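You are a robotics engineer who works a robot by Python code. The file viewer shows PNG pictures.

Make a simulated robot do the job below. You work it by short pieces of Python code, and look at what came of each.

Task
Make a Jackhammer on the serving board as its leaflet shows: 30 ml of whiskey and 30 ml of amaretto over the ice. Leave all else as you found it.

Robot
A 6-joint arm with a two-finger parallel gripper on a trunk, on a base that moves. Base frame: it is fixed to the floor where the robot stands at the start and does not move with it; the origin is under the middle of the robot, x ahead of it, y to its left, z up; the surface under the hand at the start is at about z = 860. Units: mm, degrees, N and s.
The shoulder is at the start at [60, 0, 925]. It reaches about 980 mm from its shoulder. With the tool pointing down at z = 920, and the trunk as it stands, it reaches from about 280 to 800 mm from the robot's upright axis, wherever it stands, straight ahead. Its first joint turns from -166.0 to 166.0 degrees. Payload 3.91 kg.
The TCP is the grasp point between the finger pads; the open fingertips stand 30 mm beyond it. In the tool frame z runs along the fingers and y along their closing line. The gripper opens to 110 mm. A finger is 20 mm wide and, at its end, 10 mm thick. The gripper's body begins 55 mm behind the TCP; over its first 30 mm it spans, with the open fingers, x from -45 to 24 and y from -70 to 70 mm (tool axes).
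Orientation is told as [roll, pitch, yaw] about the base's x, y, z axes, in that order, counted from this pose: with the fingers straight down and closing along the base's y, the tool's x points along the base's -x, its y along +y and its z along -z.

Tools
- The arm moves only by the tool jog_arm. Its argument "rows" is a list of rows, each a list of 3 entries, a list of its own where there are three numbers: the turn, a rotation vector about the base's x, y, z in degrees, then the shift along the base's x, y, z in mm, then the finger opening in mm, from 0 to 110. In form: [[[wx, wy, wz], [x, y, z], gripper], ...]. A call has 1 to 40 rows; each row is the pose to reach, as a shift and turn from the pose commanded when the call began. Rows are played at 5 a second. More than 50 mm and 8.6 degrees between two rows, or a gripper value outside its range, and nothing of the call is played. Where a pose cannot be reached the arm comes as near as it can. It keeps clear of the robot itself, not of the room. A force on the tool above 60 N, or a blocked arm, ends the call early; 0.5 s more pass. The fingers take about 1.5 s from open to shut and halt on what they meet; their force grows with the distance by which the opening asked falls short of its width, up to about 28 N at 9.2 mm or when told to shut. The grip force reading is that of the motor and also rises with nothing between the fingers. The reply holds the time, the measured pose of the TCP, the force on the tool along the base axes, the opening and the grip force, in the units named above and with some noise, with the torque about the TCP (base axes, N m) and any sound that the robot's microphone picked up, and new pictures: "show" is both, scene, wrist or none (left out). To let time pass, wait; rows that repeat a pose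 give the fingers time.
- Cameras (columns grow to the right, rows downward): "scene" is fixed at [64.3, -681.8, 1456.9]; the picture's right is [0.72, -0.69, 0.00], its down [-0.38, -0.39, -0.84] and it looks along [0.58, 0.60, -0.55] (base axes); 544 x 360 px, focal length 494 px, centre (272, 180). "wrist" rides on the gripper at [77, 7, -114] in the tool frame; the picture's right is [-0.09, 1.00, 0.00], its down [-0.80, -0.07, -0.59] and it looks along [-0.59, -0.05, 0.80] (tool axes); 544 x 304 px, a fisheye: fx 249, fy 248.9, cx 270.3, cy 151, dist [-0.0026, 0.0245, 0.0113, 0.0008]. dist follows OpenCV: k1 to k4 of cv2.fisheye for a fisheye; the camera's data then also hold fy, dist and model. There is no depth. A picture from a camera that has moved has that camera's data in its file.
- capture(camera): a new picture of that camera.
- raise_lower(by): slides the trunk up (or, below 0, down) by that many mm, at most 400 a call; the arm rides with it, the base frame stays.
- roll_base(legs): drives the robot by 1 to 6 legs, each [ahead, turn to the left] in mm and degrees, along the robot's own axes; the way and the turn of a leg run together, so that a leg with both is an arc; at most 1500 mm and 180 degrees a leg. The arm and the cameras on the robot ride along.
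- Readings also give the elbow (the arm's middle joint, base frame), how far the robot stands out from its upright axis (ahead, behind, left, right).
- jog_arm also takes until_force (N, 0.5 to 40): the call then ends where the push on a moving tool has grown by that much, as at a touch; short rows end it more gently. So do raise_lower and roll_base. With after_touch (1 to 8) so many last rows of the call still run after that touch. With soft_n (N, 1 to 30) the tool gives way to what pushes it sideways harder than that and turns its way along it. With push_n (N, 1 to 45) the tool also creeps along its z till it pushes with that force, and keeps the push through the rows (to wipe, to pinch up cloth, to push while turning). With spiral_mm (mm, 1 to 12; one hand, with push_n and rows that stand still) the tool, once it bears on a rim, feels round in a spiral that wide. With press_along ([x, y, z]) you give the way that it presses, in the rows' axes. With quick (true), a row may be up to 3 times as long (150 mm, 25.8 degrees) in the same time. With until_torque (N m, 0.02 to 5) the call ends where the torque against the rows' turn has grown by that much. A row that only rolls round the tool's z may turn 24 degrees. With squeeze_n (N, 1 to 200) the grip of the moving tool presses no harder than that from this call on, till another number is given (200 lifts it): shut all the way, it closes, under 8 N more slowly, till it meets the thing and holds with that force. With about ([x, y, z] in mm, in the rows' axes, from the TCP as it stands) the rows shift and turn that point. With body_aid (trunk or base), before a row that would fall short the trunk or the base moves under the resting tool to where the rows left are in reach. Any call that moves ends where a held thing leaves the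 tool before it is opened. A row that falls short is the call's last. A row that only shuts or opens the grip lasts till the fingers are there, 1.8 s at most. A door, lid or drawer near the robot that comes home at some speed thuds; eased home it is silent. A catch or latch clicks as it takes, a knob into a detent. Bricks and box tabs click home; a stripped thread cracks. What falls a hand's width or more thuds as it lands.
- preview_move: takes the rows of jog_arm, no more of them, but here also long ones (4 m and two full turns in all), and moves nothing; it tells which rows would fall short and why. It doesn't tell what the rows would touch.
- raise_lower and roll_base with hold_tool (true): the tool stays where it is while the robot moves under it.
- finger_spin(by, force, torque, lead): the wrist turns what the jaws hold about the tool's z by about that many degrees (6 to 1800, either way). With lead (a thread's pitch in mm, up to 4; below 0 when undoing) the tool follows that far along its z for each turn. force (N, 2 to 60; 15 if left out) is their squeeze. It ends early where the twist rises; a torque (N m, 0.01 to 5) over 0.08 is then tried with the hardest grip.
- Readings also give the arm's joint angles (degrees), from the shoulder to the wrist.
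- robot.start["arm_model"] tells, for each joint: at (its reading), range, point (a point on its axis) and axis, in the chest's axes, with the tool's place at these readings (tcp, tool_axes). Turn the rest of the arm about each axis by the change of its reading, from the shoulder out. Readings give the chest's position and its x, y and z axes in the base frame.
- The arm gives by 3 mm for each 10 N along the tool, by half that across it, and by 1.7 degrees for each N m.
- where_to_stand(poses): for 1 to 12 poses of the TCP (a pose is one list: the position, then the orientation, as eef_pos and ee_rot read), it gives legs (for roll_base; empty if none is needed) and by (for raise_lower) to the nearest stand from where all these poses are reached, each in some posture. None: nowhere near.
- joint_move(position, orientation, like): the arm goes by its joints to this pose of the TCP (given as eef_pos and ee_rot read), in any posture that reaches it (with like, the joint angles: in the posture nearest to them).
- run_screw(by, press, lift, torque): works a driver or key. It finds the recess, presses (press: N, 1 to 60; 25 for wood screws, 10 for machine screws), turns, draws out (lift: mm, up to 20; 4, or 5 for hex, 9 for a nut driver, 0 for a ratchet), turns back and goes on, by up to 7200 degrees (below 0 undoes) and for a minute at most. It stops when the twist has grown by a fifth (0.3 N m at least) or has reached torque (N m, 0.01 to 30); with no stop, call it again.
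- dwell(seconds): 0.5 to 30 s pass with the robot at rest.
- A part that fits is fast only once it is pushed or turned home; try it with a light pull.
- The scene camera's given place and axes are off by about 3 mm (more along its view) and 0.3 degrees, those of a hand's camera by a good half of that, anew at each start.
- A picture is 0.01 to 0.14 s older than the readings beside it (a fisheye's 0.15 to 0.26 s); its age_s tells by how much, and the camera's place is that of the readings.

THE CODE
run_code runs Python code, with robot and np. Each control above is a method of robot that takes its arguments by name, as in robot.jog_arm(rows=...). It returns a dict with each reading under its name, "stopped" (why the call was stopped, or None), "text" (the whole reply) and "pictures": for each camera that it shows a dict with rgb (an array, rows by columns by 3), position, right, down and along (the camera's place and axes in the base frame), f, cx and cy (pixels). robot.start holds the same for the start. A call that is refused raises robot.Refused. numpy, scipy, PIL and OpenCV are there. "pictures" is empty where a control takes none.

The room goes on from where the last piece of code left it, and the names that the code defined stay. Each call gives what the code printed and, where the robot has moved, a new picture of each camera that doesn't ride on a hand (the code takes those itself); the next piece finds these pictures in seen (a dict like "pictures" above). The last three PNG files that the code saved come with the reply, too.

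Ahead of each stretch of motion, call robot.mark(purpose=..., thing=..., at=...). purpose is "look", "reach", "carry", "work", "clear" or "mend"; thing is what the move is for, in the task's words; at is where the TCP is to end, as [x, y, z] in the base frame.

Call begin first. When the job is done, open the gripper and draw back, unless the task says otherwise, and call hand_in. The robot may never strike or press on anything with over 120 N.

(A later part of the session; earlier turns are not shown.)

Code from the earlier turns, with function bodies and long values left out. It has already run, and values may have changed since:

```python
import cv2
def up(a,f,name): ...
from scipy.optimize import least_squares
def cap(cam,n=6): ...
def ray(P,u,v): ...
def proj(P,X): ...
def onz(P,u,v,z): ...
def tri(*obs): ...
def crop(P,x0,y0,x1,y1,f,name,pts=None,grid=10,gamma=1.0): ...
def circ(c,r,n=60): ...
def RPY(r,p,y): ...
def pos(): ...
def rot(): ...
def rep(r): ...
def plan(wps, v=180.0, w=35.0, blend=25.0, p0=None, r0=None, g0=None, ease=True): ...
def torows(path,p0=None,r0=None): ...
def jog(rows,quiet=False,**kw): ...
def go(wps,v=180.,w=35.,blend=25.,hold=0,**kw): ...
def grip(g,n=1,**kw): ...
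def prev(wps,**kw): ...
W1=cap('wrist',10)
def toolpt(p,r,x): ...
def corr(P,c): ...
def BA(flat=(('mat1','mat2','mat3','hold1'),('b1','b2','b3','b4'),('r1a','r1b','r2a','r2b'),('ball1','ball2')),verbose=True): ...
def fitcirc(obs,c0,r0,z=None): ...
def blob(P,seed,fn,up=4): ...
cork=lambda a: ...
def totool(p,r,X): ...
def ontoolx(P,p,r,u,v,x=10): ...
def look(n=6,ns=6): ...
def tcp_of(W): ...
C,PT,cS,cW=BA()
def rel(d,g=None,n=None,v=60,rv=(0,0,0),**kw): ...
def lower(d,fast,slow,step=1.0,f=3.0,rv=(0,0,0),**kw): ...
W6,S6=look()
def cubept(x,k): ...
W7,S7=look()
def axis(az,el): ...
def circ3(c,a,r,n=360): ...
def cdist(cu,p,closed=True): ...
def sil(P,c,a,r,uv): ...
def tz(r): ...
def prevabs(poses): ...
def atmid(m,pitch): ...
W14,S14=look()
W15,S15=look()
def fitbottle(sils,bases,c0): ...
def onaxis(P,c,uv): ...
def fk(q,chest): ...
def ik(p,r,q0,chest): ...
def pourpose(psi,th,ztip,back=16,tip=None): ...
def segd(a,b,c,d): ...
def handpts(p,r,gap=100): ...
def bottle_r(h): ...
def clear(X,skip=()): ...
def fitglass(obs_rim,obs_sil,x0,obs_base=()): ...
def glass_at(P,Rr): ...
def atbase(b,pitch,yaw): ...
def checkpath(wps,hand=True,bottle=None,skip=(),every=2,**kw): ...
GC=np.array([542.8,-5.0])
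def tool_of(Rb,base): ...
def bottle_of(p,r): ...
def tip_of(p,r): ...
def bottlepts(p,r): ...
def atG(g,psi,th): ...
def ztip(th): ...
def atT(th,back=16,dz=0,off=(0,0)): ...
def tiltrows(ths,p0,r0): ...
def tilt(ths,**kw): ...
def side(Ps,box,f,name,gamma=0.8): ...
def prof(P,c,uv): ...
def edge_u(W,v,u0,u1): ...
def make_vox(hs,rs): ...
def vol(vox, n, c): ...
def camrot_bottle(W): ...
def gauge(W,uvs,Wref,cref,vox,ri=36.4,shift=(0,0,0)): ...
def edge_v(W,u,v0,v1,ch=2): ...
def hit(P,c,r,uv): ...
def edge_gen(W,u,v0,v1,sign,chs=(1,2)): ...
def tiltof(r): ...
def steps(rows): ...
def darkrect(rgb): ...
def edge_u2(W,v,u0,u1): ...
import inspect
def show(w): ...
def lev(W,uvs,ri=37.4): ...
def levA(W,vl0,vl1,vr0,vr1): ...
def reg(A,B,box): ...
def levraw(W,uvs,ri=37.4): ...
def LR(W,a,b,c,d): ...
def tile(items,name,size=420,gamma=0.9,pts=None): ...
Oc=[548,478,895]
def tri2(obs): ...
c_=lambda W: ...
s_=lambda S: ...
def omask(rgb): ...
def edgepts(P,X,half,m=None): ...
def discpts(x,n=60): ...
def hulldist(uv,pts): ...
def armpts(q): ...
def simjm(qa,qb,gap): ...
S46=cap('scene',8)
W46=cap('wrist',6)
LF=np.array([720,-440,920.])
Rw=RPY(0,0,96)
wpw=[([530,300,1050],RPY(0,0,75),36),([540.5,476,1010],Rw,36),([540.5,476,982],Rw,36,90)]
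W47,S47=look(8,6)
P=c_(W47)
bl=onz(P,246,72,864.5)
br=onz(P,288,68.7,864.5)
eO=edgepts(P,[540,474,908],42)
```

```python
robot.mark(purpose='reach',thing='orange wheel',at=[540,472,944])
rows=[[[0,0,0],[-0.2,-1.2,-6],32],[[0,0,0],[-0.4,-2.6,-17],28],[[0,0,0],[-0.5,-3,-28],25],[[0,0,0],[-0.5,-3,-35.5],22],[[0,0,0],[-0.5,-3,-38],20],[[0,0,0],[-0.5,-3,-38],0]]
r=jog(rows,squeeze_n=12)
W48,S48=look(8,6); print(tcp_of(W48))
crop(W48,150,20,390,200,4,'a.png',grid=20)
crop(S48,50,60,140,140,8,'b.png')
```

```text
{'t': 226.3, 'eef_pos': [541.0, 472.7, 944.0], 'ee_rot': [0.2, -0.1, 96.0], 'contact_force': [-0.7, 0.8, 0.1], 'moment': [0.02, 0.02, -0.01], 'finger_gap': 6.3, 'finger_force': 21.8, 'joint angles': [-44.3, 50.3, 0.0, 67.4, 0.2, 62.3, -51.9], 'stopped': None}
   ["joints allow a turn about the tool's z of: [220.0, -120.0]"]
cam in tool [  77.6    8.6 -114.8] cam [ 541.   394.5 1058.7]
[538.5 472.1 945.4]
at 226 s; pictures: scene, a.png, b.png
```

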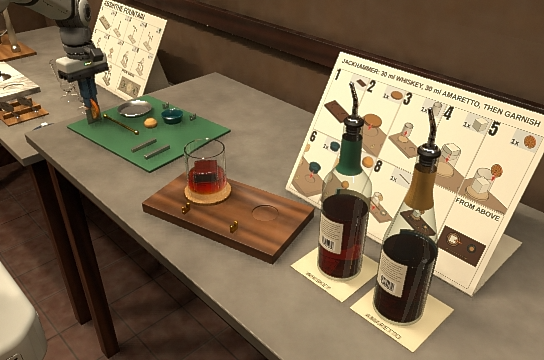

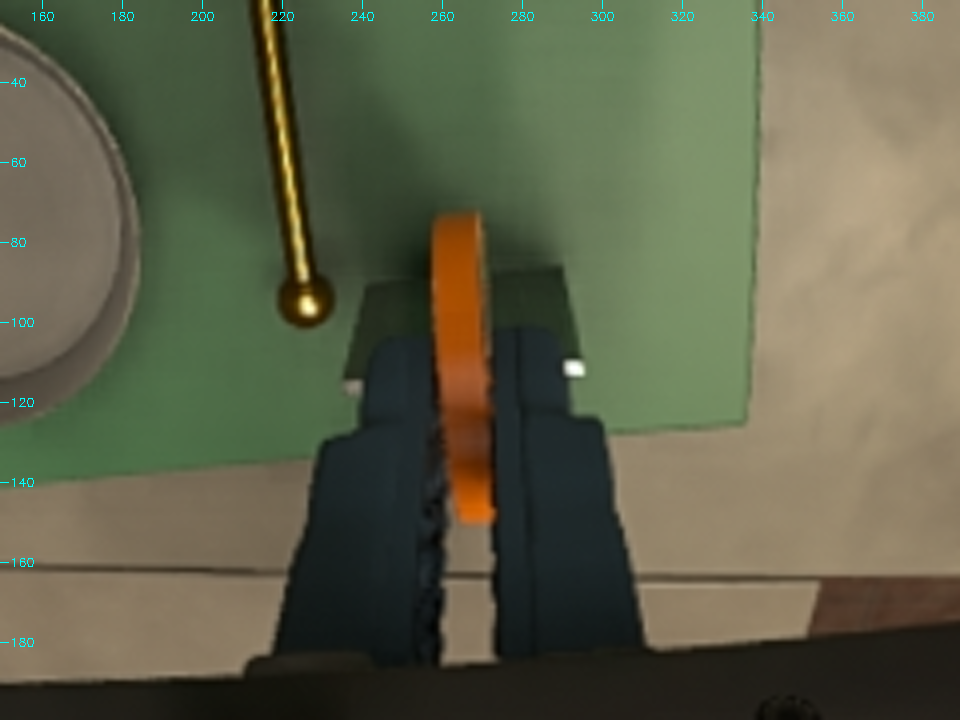

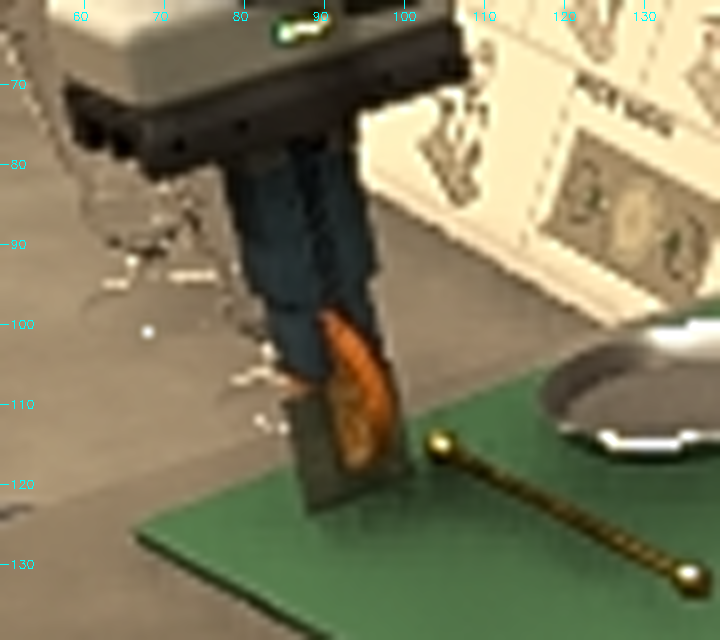

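```python
P=c_(W48); pc=tcp_of(W48)
a=onz(P,237,115.8,910); b=onz(P,293,111.2,910); print(a,b,totool(pc,W48['r'],(a+b)/2))
eO=edgepts(P,[540,472,908],50)
for zc in (906,909):
    f=lambda x:hulldist(np.array(proj(P,discpts([x[0],x[1],zc,x[2],x[3],x[4],0],120))).reshape(-1,2),eO)
    s=least_squares(f,[540,474,25,7,6],loss='soft_l1',f_scale=0.5,jac=lambda x:np.stack([(f(x+0.05*e)-f(x-0.05*e))/0.1 for e in np.eye(5)],1)); print(zc,s.x,np.sqrt(np.mean(s.fun**2)),totool(pc,W48['r'],[s.x[0],s.x[1],zc]))
Rg=RPY(0,0,105.7); uL=np.array([np.cos(np.radians(-74.3)),np.sin(np.radians(-74.3)),0]); TW=np.array([GC[0],GC[1],0])+38*uL
p=pos()
wpc=[(p+[0,0,48],None,0,70),([546,260,1062],RPY(0,0,100),0),([TW[0],TW[1]+25,1070],Rg,0),([TW[0],TW[1],1052],Rg,0,70)]
checkpath(wpc,v=200,w=35,blend=30)
robot.mark(purpose='carry',thing='orange wheel',at=[553,-42,1019])
r=go(wpc,v=200,w=35,blend=30,hold=1)
W49,S49=look(8,8); print(tcp_of(W49))
crop(W49,150,0,390,200,4,'a.png',grid=20,pts=None)
crop(S49,170,90,260,210,8,'b.png')
```

```text
[558.3 474.3 910. ] [521.  470.3 910. ] [-0.  -1.3 35.4]
906 [538.6 473.5  26.4   6.7   4.9] 0.34590507069571474 [-1.4 -0.4 39.4]
909 [538.6 472.   25.9   6.6   4.8] 0.3459416535009371 [ 0.2 -0.2 36.4]
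21 rows; limit flag 0.0 {'w': 153, 'a': 275, 'glass': 38, 'z': 917, 'leaf': 235} 
 qmin [ -44.2   18.     0.    65.3    0.    57.  -110.5] qmax [  4.8  50.3   0.  103.6   0.2  66.7 -51.9] step [4.4 4.3 0.  6.1 0.  1.8 5.2]
{'t': 230.9, 'eef_pos': [551.7, -43.2, 1054.0], 'ee_rot': [-0.2, 0.1, 105.6], 'contact_force': [-0.1, -0.4, 0.0], 'moment': [-0.02, -0.01, 0.0], 'finger_gap': 6.1, 'finger_force': 21.6, 'joint angles': [4.9, 18.9, 0.0, 104.2, 0.0, 56.7, -110.5], 'stopped': None}
   ["joints allow a turn about the tool's z of: [280.0, -60.0]"]
cam in tool [  76.6    7.2 -113.1] cam [ 564.9 -118.8 1167.2]
[ 550.4  -42.9 1053.7]
at 231 s; pictures: scene, a.png, b.png
```

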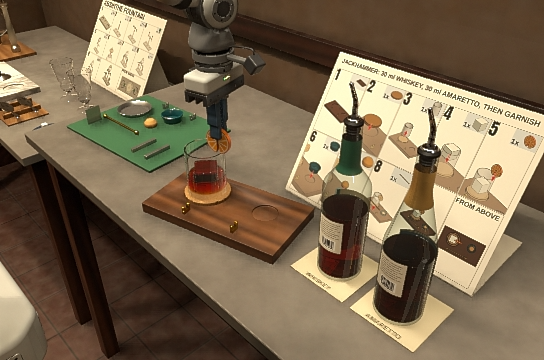

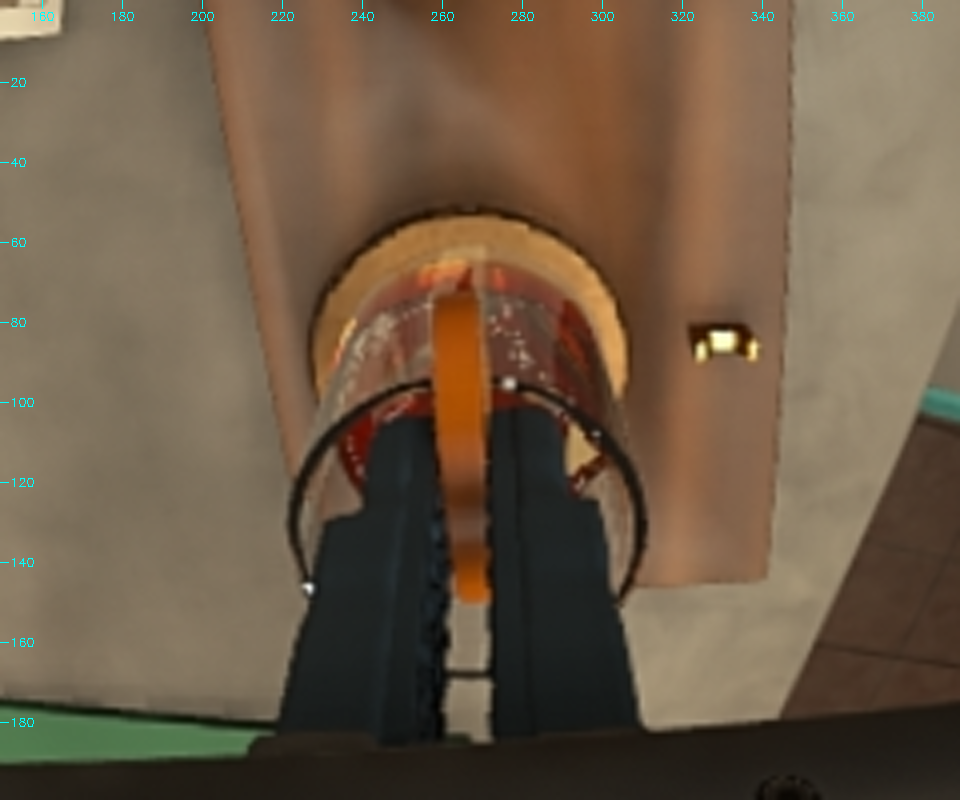

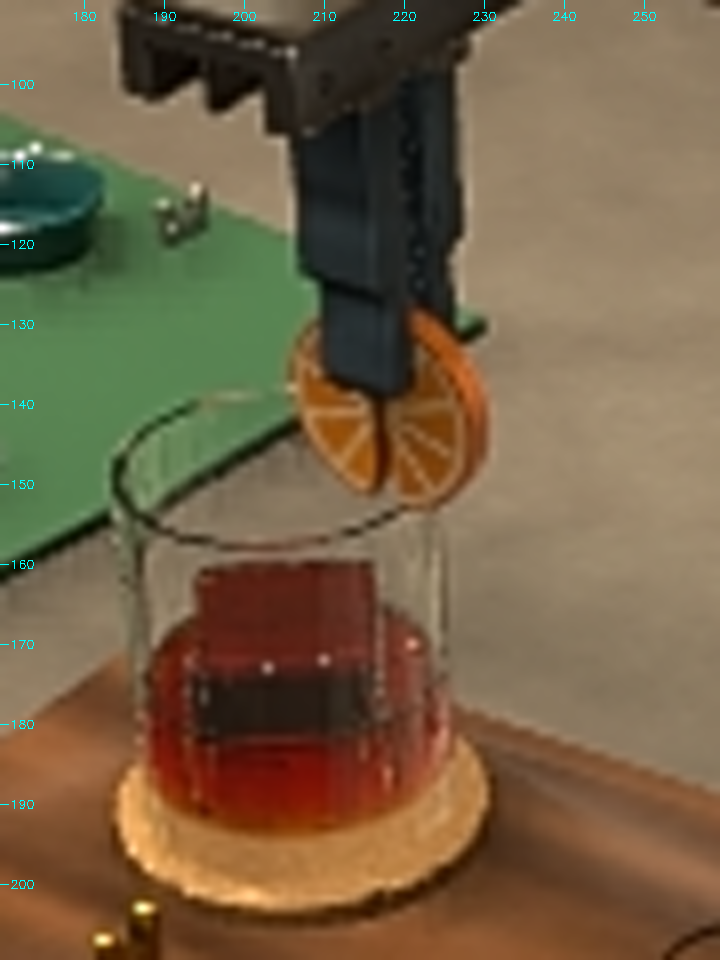

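```python
P=c_(W49); pc=tcp_of(W49)
g=W49['rgb'].astype(np.float32).mean(2)
def darkridge(g,c,ang,r0,r1):
    rs=np.arange(r0,r1,0.1); xs=c[0]+rs*np.cos(ang); ys=c[1]+rs*np.sin(ang)
    v=cv2.remap(g,xs.astype(np.float32)[None],ys.astype(np.float32)[None],cv2.INTER_CUBIC)[0]; v=cv2.GaussianBlur(v[None],(0,0),5)[0]; i=v.argmin(); return (xs[i],ys[i])
pts=[(223.2,130),(225,119.5),(230.5,108.5),(239,101),(247,97.3),(255,95.5),(283,97),(291,101.5),(301,110.5),(307,120),(309.6,130),(308.5,141),(305.5,147.5),(266,168),(223.8,138)]
cc=np.array([266.3,131.]); pr=[]
for p_ in pts:
    d=np.array(p_)-cc; rr=np.linalg.norm(d); pr.append(darkridge(g,cc,np.arctan2(d[1],d[0]),rr-2,rr+2))
for z in (984.7,None):
    x,e=fitcirc([(P,pr)],[543,-5,985],38,z=z); print(x,e)
for z in (982,984.7,987):
    x,e=fitcirc([(P,pr)],[543,-5,985],38,z=z); c=np.array([x[0],x[1],z]); T=c+x[2]*uL; print(z,x,e,'rim point in tool',totool(pc,W49['r'],T),'world shift',(T-pc).round(1))
# scene: rim and wheel
Q=s_(S49)
for k,(dz) in enumerate((0,)):
    Wc=toolpt(pc,W49['r'],[0,-0.2,35.5])
    slit=[toolpt(pc,W49['r'],[0,3.5,z]) for z in (36,44,52,61)]
    crop(Q,175,115,245,170,14,'b.png',pts=[circ([GC[0],GC[1],984.7],38,90),discpts([*Wc,25.8,7,15.7,0],40),np.array(slit)])
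x,e=fitcirc([(P,pr)],[543,-5,985],38,z=984.7)
crop(P,200,70,330,180,7,'a.png',pts=[circ([x[0],x[1],984.7],x[2],90)])
```

```text
[544.8  -5.1  37.4] 0.3168703774971578
[ 550.8  -45.7   24.1 1049. ] 0.3168704232222875
982 [544.5  -3.4  38. ] 0.3168703774971475 rim point in tool [-1.7 -4.8 71.7] world shift [  4.5   2.9 -71.7]
984.7 [544.8  -5.1  37.4] 0.3168703774971578 rim point in tool [-0.6 -4.6 69. ] world shift [  4.6   1.7 -69. ]
987 [545.   -6.6  37. ] 0.31687037749715263 rim point in tool [ 0.4 -4.4 66.7] world shift [  4.6   0.8 -66.7]
at 231 s; pictures: b.png, a.png
```

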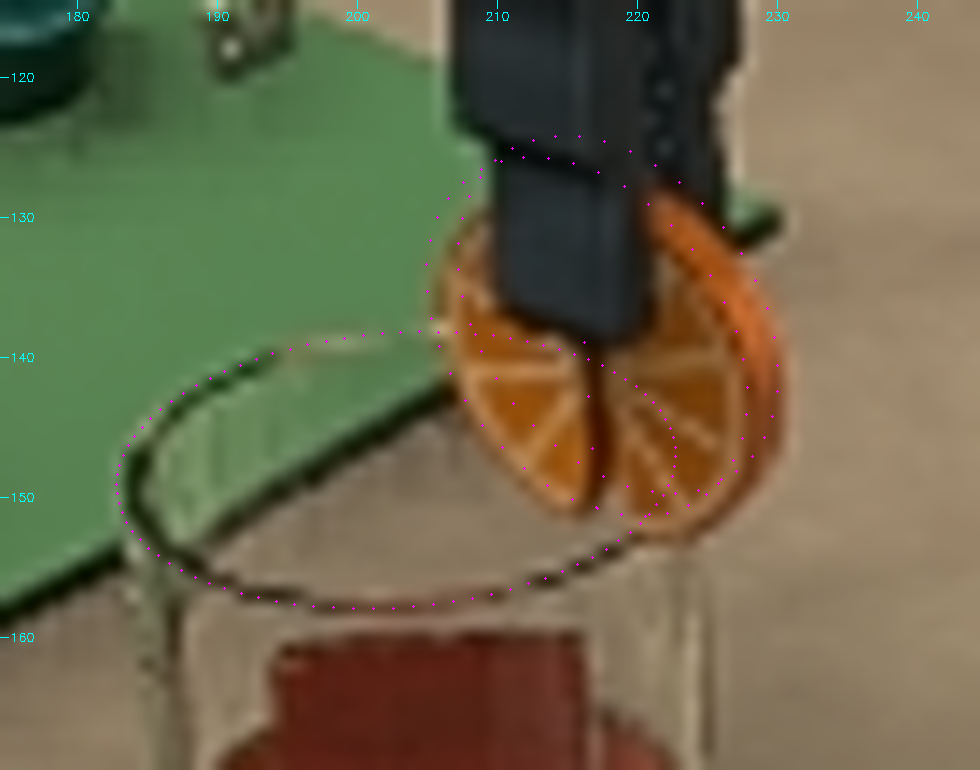

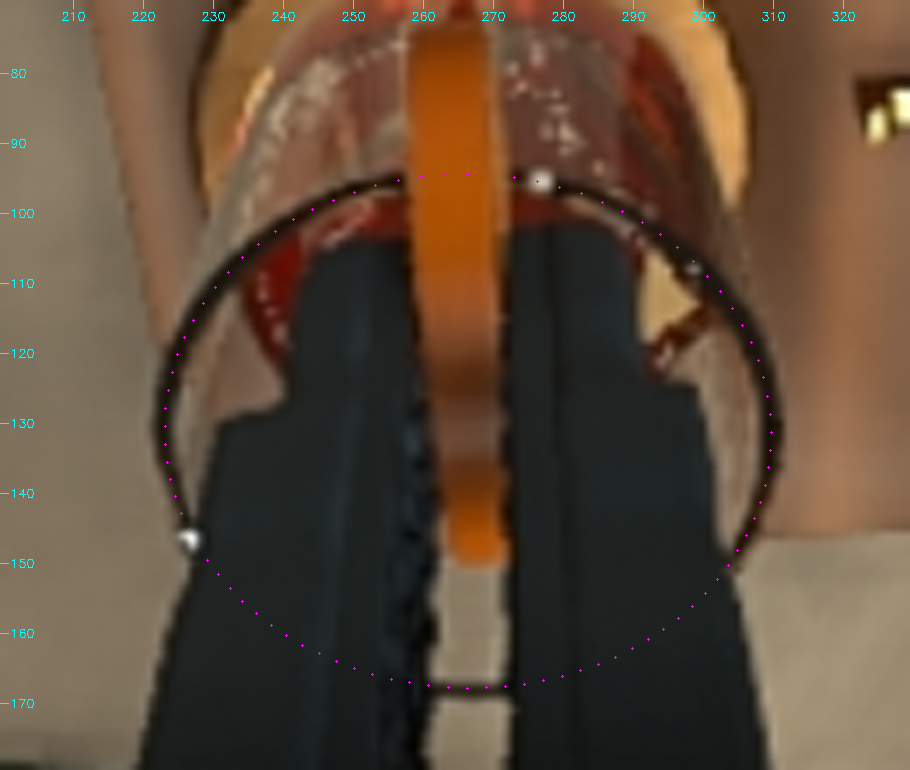

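```python
robot.mark(purpose='carry',thing='orange wheel',at=[555,-41,1019])
dx,dy=4.3,2.0
rows=[[[0,0,0],[dx*.6,dy*.6,-1.5],0],[[0,0,0],[dx,dy,-4],0]]+[[[0,0,0],[dx,dy,-z],0] for z in (7,10,13,17,21,25,28,30.5,32.5,34,35.2,36.4,37.6,38.8)]
r=jog(rows,until_force=3.5)
W50,S50=look(8,8); print(tcp_of(W50))
crop(W50,150,0,390,200,4,'a.png',grid=20,pts=None)
crop(S50,170,100,260,210,8,'b.png')
```

```text
{'t': 234.4, 'eef_pos': [555.4, -40.0, 1018.0], 'ee_rot': [-0.2, 0.1, 105.6], 'contact_force': [0.1, -0.4, 0.2], 'moment': [0.0, 0.02, 0.04], 'finger_gap': 6.1, 'finger_force': 21.5, 'joint angles': [4.5, 21.9, 0.0, 105.7, -0.1, 52.1, -110.1], 'stopped': "stopped in row 15: the force on the tool changed by as much as was asked; the commanded pose now lies on the row's line, as far along as the tool got"}
   ["joints allow a turn about the tool's z of: [280.0, -60.0]", "stopped in row 15: the force on the tool changed by as much as was asked; the commanded pose now lies on the row's line, as far along as the tool got"]
cam in tool [  76.9    6.5 -114.5] cam [ 569.4 -115.7 1132.6]
[ 554.9  -39.8 1019.1]
at 234 s; pictures: scene, a.png, b.png
```

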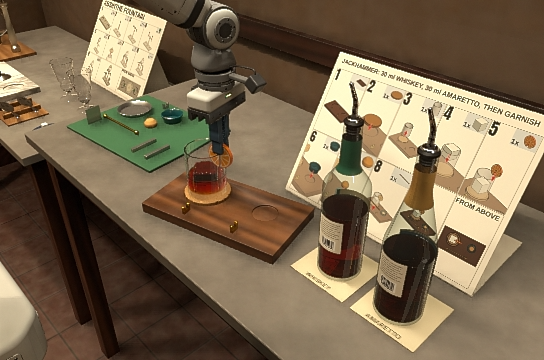

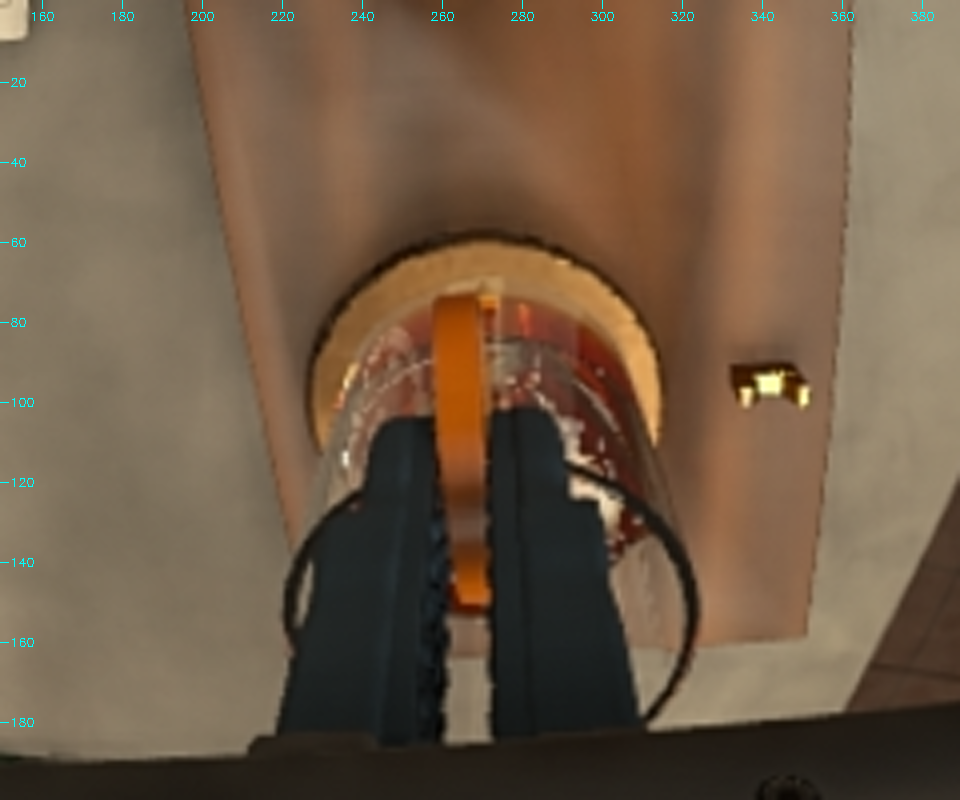

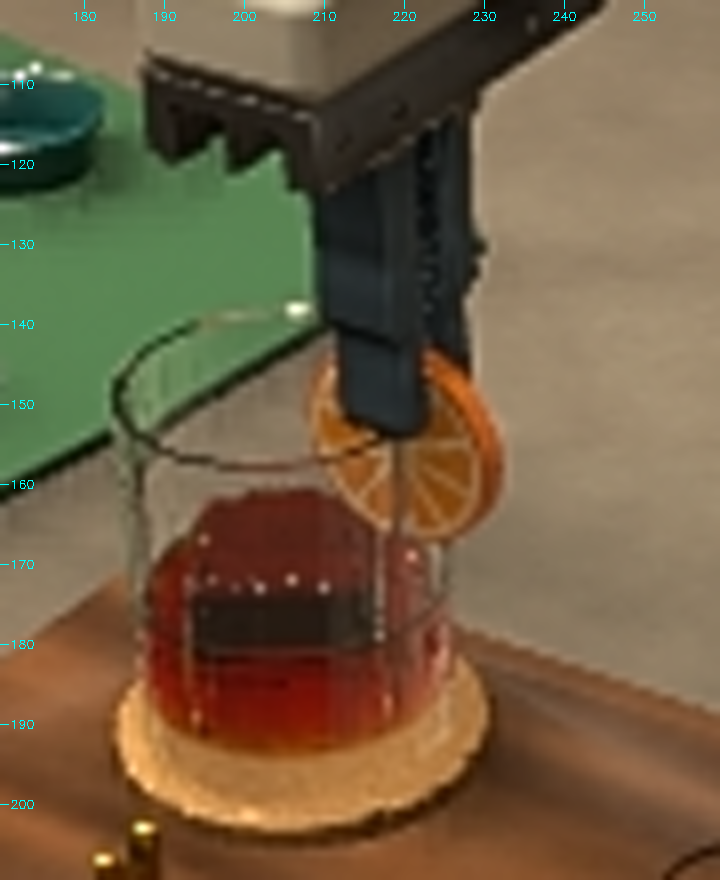

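```python
Dc=[695,342,880]; Bc=[630,358,875]
for i in range(0,51):
    W=globals().get('W%d'%i)
    if W is None: continue
    P=corr(W,cW); d=np.array(Dc)-P['position']
    if d@P['along']<=0: continue
    uv=np.array(proj(P,np.array(Dc,float))).ravel()
    if 0<uv[0]<544 and 0<uv[1]<185 and np.linalg.norm(d)<450: print(i,uv.round(0),'dist',round(np.linalg.norm(d)),'cam',P['position'].round(0))
mid=[665,350,878]
tile([(S50,cS,mid,32),(W14,cW,mid,65),(W15,cW,mid,80),(W6,cW,mid,65),(W7,cW,mid,65),(W1,cW,mid,55)],'a.png',size=520,pts=[circ([695,342.5,885.5],29,40),circ([630,360,870],16,30)])
Q=s_(S50); print('rests',onz(Q,190.5,119.5,864.5),onz(Q,195,117,864.5),onz(Q,165,108,864.5))
```

```text
1 [346. 154.] dist 357 cam [ 481.  254. 1152.]
6 [349.  80.] dist 281 cam [ 599.  265. 1133.]
7 [368. 108.] dist 218 cam [ 599.  267. 1062.]
8 [420. 120.] dist 325 cam [ 549.  171. 1114.]
9 [420. 120.] dist 324 cam [ 549.  171. 1114.]
10 [274. 111.] dist 402 cam [577. -27. 988.]
11 [273. 123.] dist 339 cam [592.  28. 957.]
14 [217. 131.] dist 275 cam [ 571.  384. 1121.]
15 [155. 128.] dist 263 cam [ 571.  456. 1082.]
16 [137. 151.] dist 235 cam [ 572.  458. 1044.]
17 [148. 138.] dist 251 cam [ 571.  457. 1066.]
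rests [731.8 312.9 864.5] [749.4 316.7 864.5] [722.6 419.6 864.5]
at 234 s; pictures: a.png
```

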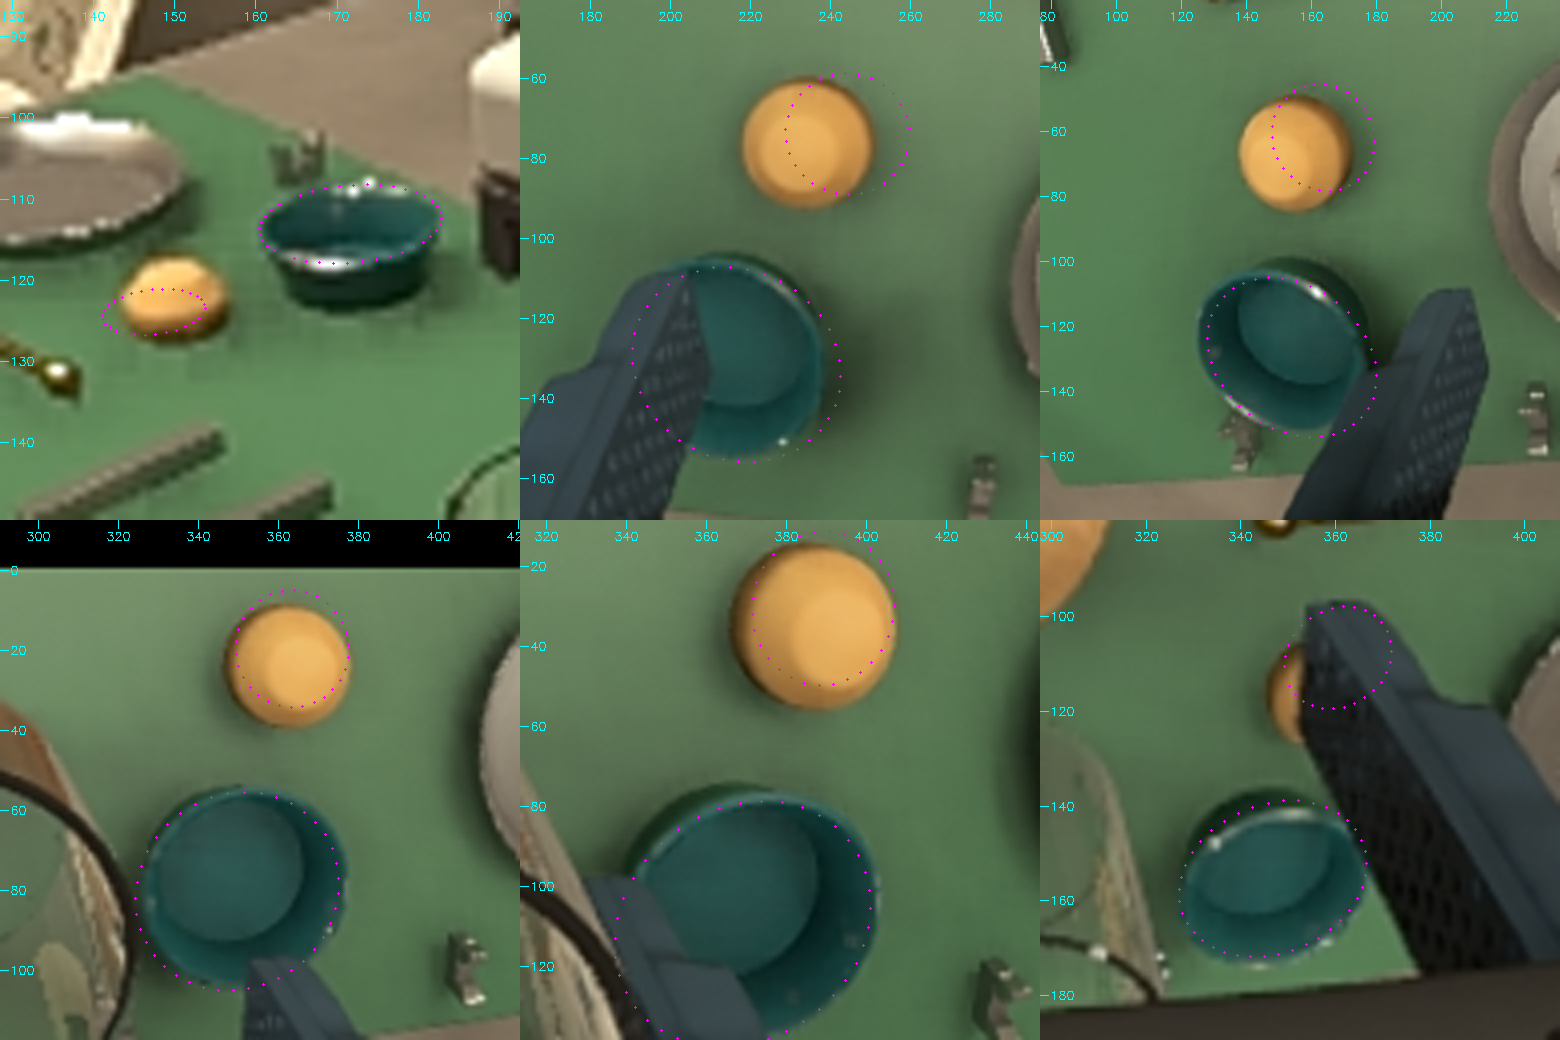

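```python
robot.mark(purpose='clear',thing='orange wheel',at=[555,-40,1065])
r=jog([[[0,0,0],[0,0,0],24]])
assert r['finger_gap']>20 and np.linalg.norm(r['contact_force'])<2.5
p=pos(); Rd=RPY(0,0,120)
wpd=[(p+[0,0,48],None,24,90),([660,250,1040],RPY(0,0,116),78),([694.5,341.5,975],Rd,78),([694.5,341.5,945],Rd,78,90)]
checkpath(wpd,v=200,w=35,blend=30)
robot.mark(purpose='reach',thing='dish',at=[694,341,904])
r=go(wpd,v=200,w=35,blend=30,hold=1)
W51,S51=look(8,8); print(tcp_of(W51))
crop(W51,130,0,410,200,4,'a.png',grid=20,pts=None)
crop(S51,120,60,280,210,6,'b.png')
```

```text
{'t': 235.2, 'eef_pos': [555.5, -39.9, 1017.7], 'ee_rot': [-0.2, 0.1, 105.6], 'contact_force': [0.1, 0.4, 0.6], 'moment': [0.0, 0.01, 0.04], 'finger_gap': 24.1, 'finger_force': 0.1, 'joint angles': [4.5, 21.9, 0.0, 105.7, -0.1, 52.1, -110.1], 'stopped': None}
   ['mean force: [-0.18, 0.01, 0.27]', "joints allow a turn about the tool's z of: [280.0, -60.0]"]
17 rows; limit flag 0.0 {'w': 153, 'a': 275, 'glass': 7, 'z': 915, 'leaf': 219} 
 qmin [ -28.1   19.3    0.    49.1   -0.    52.7 -110.2] qmax [  4.6  59.    0.  105.4   0.   73.1 -91.9] step [4.2 5.8 0.  7.7 0.  2.6 2.8]
{'t': 239.0, 'eef_pos': [694.8, 341.4, 945.0], 'ee_rot': [0.1, 0.0, 120.4], 'contact_force': [0.4, -1.6, -1.4], 'moment': [-0.03, -0.01, 0.02], 'finger_gap': 77.9, 'finger_force': 0.0, 'joint angles': [-28.1, 59.0, 0.0, 50.0, 0.0, 71.0, -92.2], 'stopped': None}
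   ["joints allow a turn about the tool's z of: [260.0, -80.0]"]
cam in tool [  76.8    7.9 -114.2] cam [ 727.   271.3 1059.2]
[692.9 340.8 945.8]
at 239 s; pictures: scene, a.png, b.png
```

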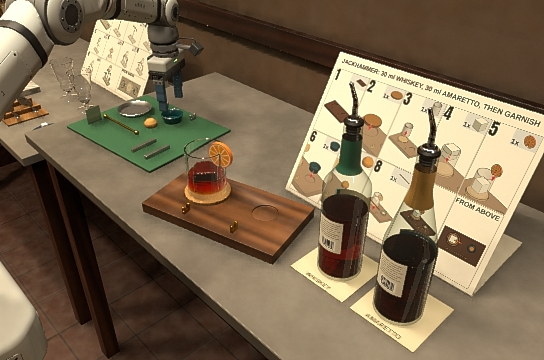

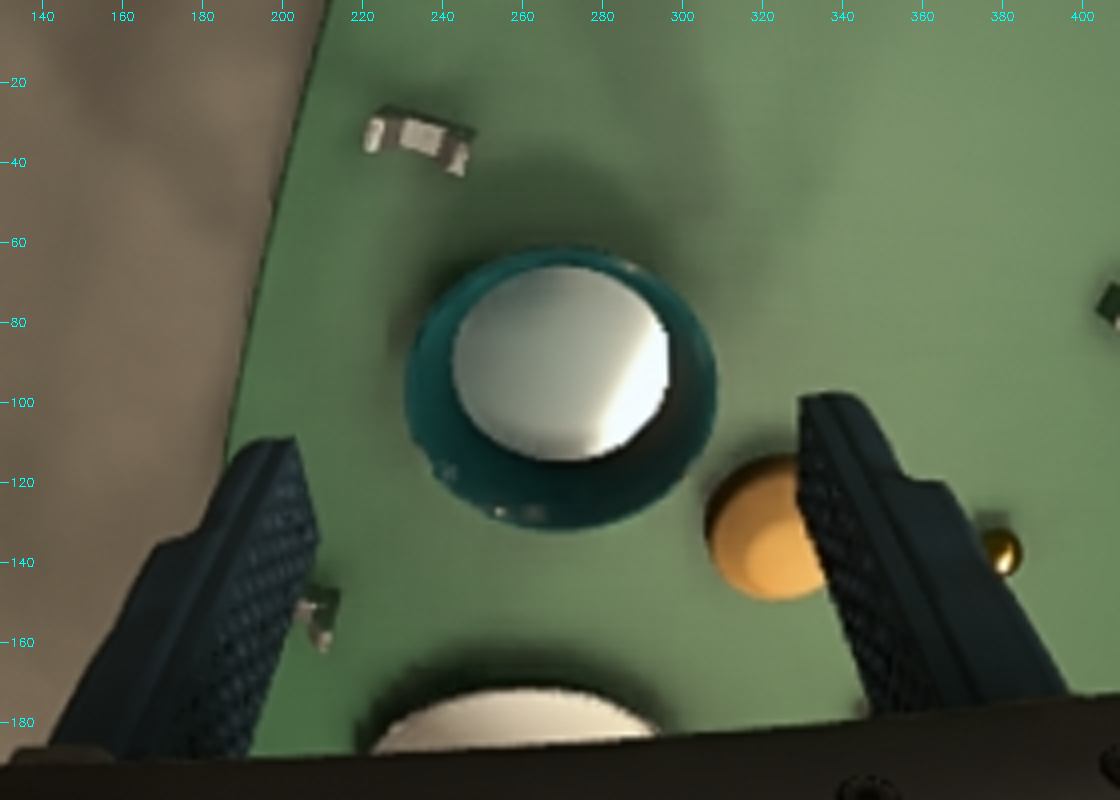

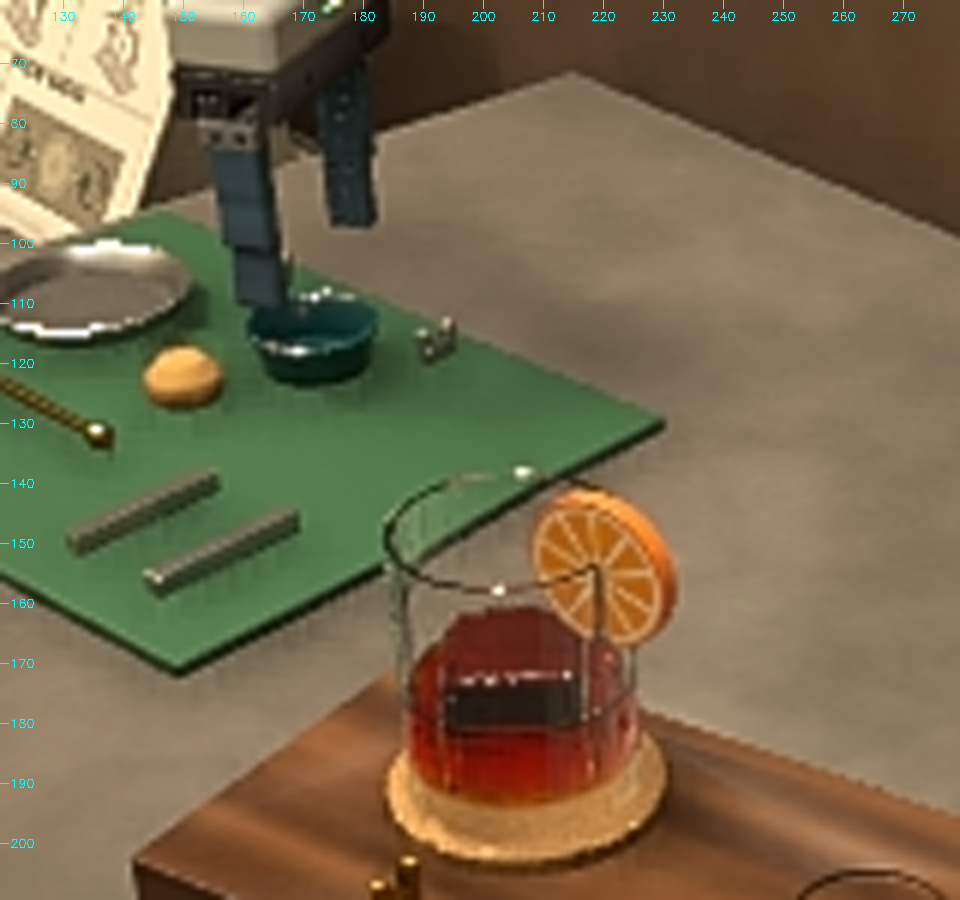

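```python
P=c_(W51); pc=tcp_of(W51); Q=s_(S51)
rimW=[(230.6,97),(233,83),(241,71.5),(253,63.5),(270,60.6),(287,64.3),(300,73.5),(307.5,85),(308.6,97),(304.5,112),(294,124),(281,130.5),(268,132.3),(254,130),(242,122.5),(234,111)]
rimS=[(160.4,114),(164,110.3),(171,108.2),(178,108.6),(182.6,112),(179,116),(172,118.3),(165,118)]
print(fitcirc([(P,rimW),(Q,rimS)],[694,341,886],29))
for z in (884,886,888):
    x,e=fitcirc([(P,rimW)],[694,341,886],29,z=z); print(z,x,e,totool(pc,W51['r'],[x[0],x[1],z]),np.array([x[0],x[1],z])-pc)
flW=[(242.6,90),(250,72),(270,65.8),(289,72.5),(296.6,90),(289,107.5),(270,114.6),(251,108.5)]
for z in (866,867.5,869):
    x,e=fitcirc([(P,flW)],[694,341,867],21,z=z); print('floor',z,x,e)
bis=[(305.6,133),(310,120),(318,114.5),(327,113),(309,143),(316,148.3),(324,149.6),(333,147.5)]
for z in (868,871,874):
    x,e=fitcirc([(P,bis)],[633,353,870],17,z=z); print('bis',z,x,e)
print(tri2([(Q,(149.9,122.5)),(c_(W14),(234.4,76.5)),(c_(W15),(154.8,67)),(c_(W6),(362.3,23.5)),(c_(W7),(386.5,35))]))
print('ball',tri2([(P,(379.3,137.8)),(Q,(135.9,131.9))]))
```

```text
(array([691.4, 340. ,  29.5, 887.3]), 0.3791092256121934)
884 [690.7 341.4  30.1] 0.36378013810278725 [-1.7  1.5 61.8] [ -2.2   0.6 -61.8]
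886 [691.1 340.6  29.8] 0.36378013831819334 [-0.7  1.6 59.8] [ -1.9  -0.2 -59.8]
888 [691.5 339.8  29.4] 0.3637801385514336 [ 0.2  1.7 57.8] [ -1.5  -1.  -57.8]
floor 866 [690.2 342.6  22.5] 0.3362419651053618
floor 867.5 [690.5 342.   22.3] 0.3362419655007105
floor 869 [690.7 341.4  22.1] 0.3362419658986222
bis 868 [626.8 355.1  19.9] 0.37147964202738437
bis 871 [628.4 353.8  19.6] 0.37147967772454793
bis 874 [629.9 352.4  19.3] 0.37147968171914725
(array([632.7, 353.4, 876.7]), [[-0.5, -0.4], [2.1, 0.4], [-0.2, 0.8], [-2.4, -0.5], [-0.9, 0.4]])
ball (array([580.8, 334.3, 874.9]), [[-0.1, -0.6], [-0.2, -0.1]])
at 239 s; pictures: none, as the robot has not moved
```

```python
robot.mark(purpose='reach',thing='dish',at=[693,341,904])
dx,dy=-1.7,-0.7
rows=[[[0,0,0],[dx*.5,dy*.5,-6],77],[[0,0,0],[dx,dy,-18],75],[[0,0,0],[dx,dy,-30],74],[[0,0,0],[dx,dy,-38],72],[[0,0,0],[dx,dy,-41],70],[[0,0,0],[dx,dy,-41],0]]
r=jog(rows,squeeze_n=14)
W52,S52=look(8,6); print(tcp_of(W52))
crop(W52,130,0,410,200,4,'a.png',grid=20,pts=None)
crop(S52,120,60,220,150,8,'b.png')
```

```text
{'t': 241.2, 'eef_pos': [693.5, 343.4, 905.3], 'ee_rot': [0.1, 0.0, 120.4], 'contact_force': [0.5, -0.4, 0.2], 'moment': [0.02, 0.01, 0.03], 'finger_gap': 57.0, 'finger_force': 12.5, 'joint angles': [-28.2, 61.1, 0.0, 52.3, 0.1, 66.6, -92.2], 'stopped': None}
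   ["joints allow a turn about the tool's z of: [260.0, -80.0]"]
cam in tool [  79.7    9.4 -113.5] cam [ 725.9  270.  1018.8]
[691.8 339.5 905.4]
at 241 s; pictures: scene, a.png, b.png
```

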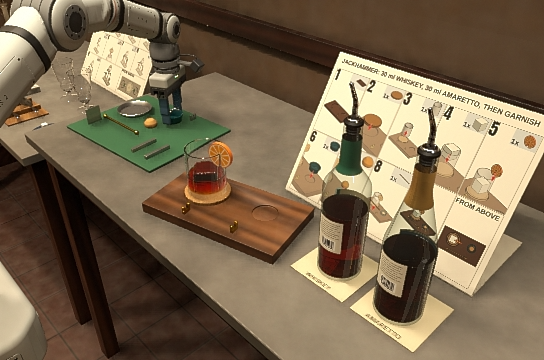

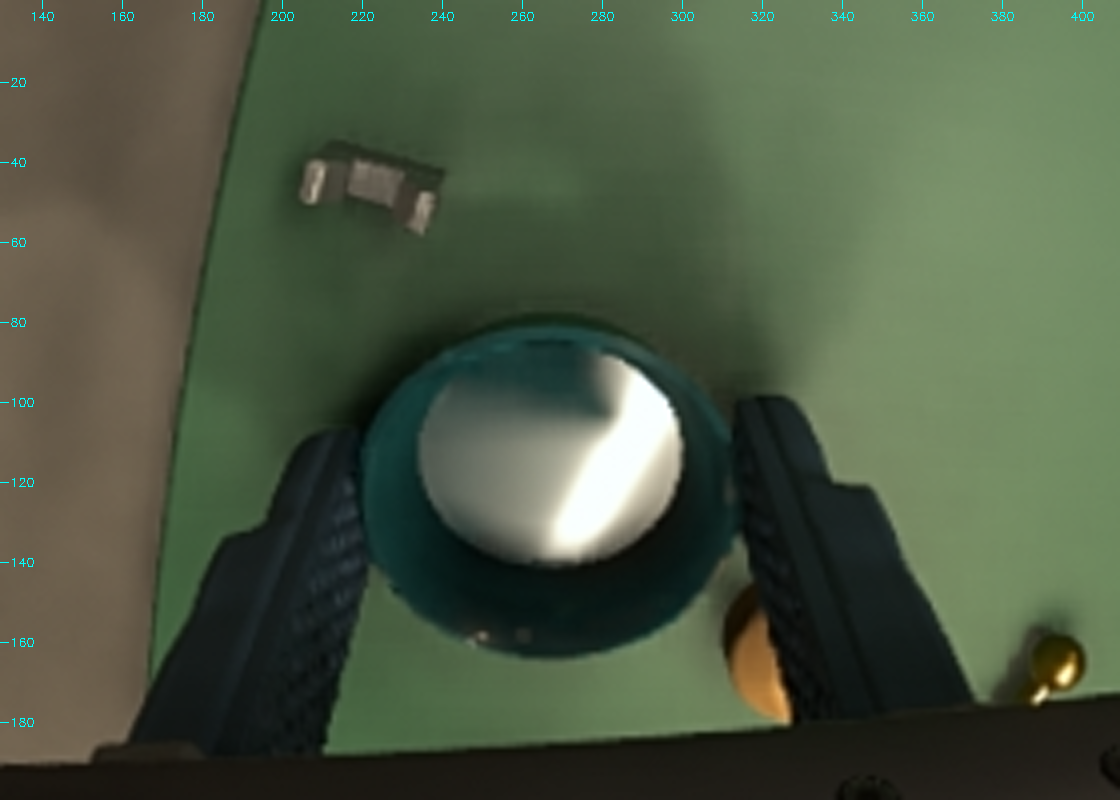

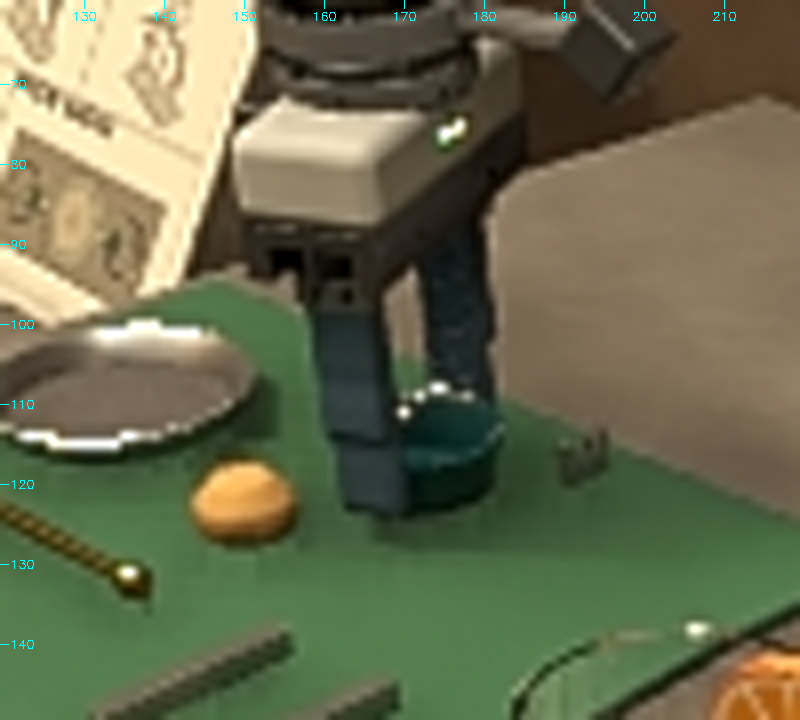

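```python
_clear0=clear
WHL=discpts([*(np.array([555.3,-40,984.7])),26,7.5,15.7,0],36)
def clear(X,skip=()):
    o=_clear0(X,skip)
    L=RPY(0,0,15.7).inv().apply(X-np.array([555.3,-40,984.7])); dr=np.maximum(np.hypot(L[:,1],L[:,2])-26,0); dt=np.maximum(np.abs(L[:,0])-4,0); o['wheel']=int(round(np.hypot(dr,dt).min()))
    return o
_hp0=handpts
def handpts(p,r,gap=100):
    L=[]
    for x in np.linspace(-45,24,6):
        for y in np.linspace(-max(58,gap/2+16),max(58,gap/2+16),13):
            for z in (-55,-70,-85,-110): L.append([x,y,z])
    return np.vstack([_hp0(p,r,gap),toolpt(p,r,np.array(L,float))])
P=c_(W52); pc=tcp_of(W52)
rim52=[(220,118),(226,100.5),(243,86.5),(266,80.5),(289,86),(306,100),(313.5,120),(308,143),(290,159.5),(266,164),(245,159),(228,144)]
x,e=fitcirc([(P,rim52)],[692,340,887],29,z=887); DH=totool(pc,W52['r'],[x[0],x[1],887]); print(x,e,DH)
dishpts=lambda p,r: np.vstack([circ(toolpt(p,r,[0,0,18]),30,12),circ(toolpt(p,r,[0,0,41]),24,12)])
p=pos(); Rs=RPY(0,0,105.7); SR=np.array([583,-136.])
wpc=[(p+[0,0,40],None,0,100),([660,200,1030],RPY(0,0,116),0),([612,-20,1075],RPY(0,0,108),0),([583,-136,1045],Rs,0),([583,-136,955],Rs,0,110)]
qs=checkpath(wpc,bottle=dishpts,v=200,w=35,blend=40)
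```

```text
[691.8 339.7  29.1] 0.6330863526676358 [-0.2 -0.1 18.4]
22 rows; limit flag 0.0 {'w': 53, 'a': 176, 'glass': 48, 'z': 880, 'leaf': 78, 'wheel': 30, 'b_w': 111, 'b_a': 235, 'b_glass': 43, 'b_z': 869, 'b_leaf': 99, 'b_wheel': 22} 
 qmin [ -28.3   25.2    0.    51.     0.    47.8 -120.2] qmax [ 14.5  61.1   0.   99.9   0.   70.3 -92.1] step [3.9 4.8 0.  6.3 0.  2.7 3.2]
at 241 s; pictures: none, as the robot has not moved
```

```python
wpc=[(p+[0,0,40],None,0,100),([662,200,1030],RPY(0,0,116),0),([618,-20,1082],RPY(0,0,108),0),([585,-138,1052],Rs,0),([583,-136,955],Rs,0,110)]
qs=checkpath(wpc,bottle=dishpts,v=200,w=35,blend=40)
robot.mark(purpose='carry',thing='dish',at=[583,-136,918])
r=go(wpc,v=200,w=35,blend=40,hold=1)
W53,S53=look(8,8); print(tcp_of(W53))
crop(W53,190,30,350,180,6,'a.png',grid=10,pts=None)
crop(S53,200,130,320,250,7,'b.png')
```

```text
22 rows; limit flag 0.0 {'w': 53, 'a': 176, 'glass': 51, 'z': 880, 'leaf': 78, 'wheel': 34, 'b_w': 110, 'b_a': 233, 'b_glass': 52, 'b_z': 869, 'b_leaf': 99, 'b_wheel': 31} 
 qmin [ -28.3   25.3    0.    50.9    0.    47.8 -120.3] qmax [ 14.6  61.1   0.   99.9   0.   70.3 -92.1] step [3.9 4.8 0.  6.2 0.  2.8 3.2]
{'t': 246.0, 'eef_pos': [582.0, -136.7, 952.5], 'ee_rot': [0.2, 0.1, 105.5], 'contact_force': [0.0, -0.1, -0.2], 'moment': [-0.01, -0.01, 0.0], 'finger_gap': 57.0, 'finger_force': 12.0, 'joint angles': [14.5, 32.3, 0.0, 100.1, -0.3, 47.7, -119.8], 'stopped': None}
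   ["joints allow a turn about the tool's z of: [290.0, -50.0]"]
cam in tool [  77.7    7.3 -115.1] cam [ 596.1 -213.2 1067.8]
[ 580.9 -137.5  954.2]
at 246 s; pictures: scene, a.png, b.png
```

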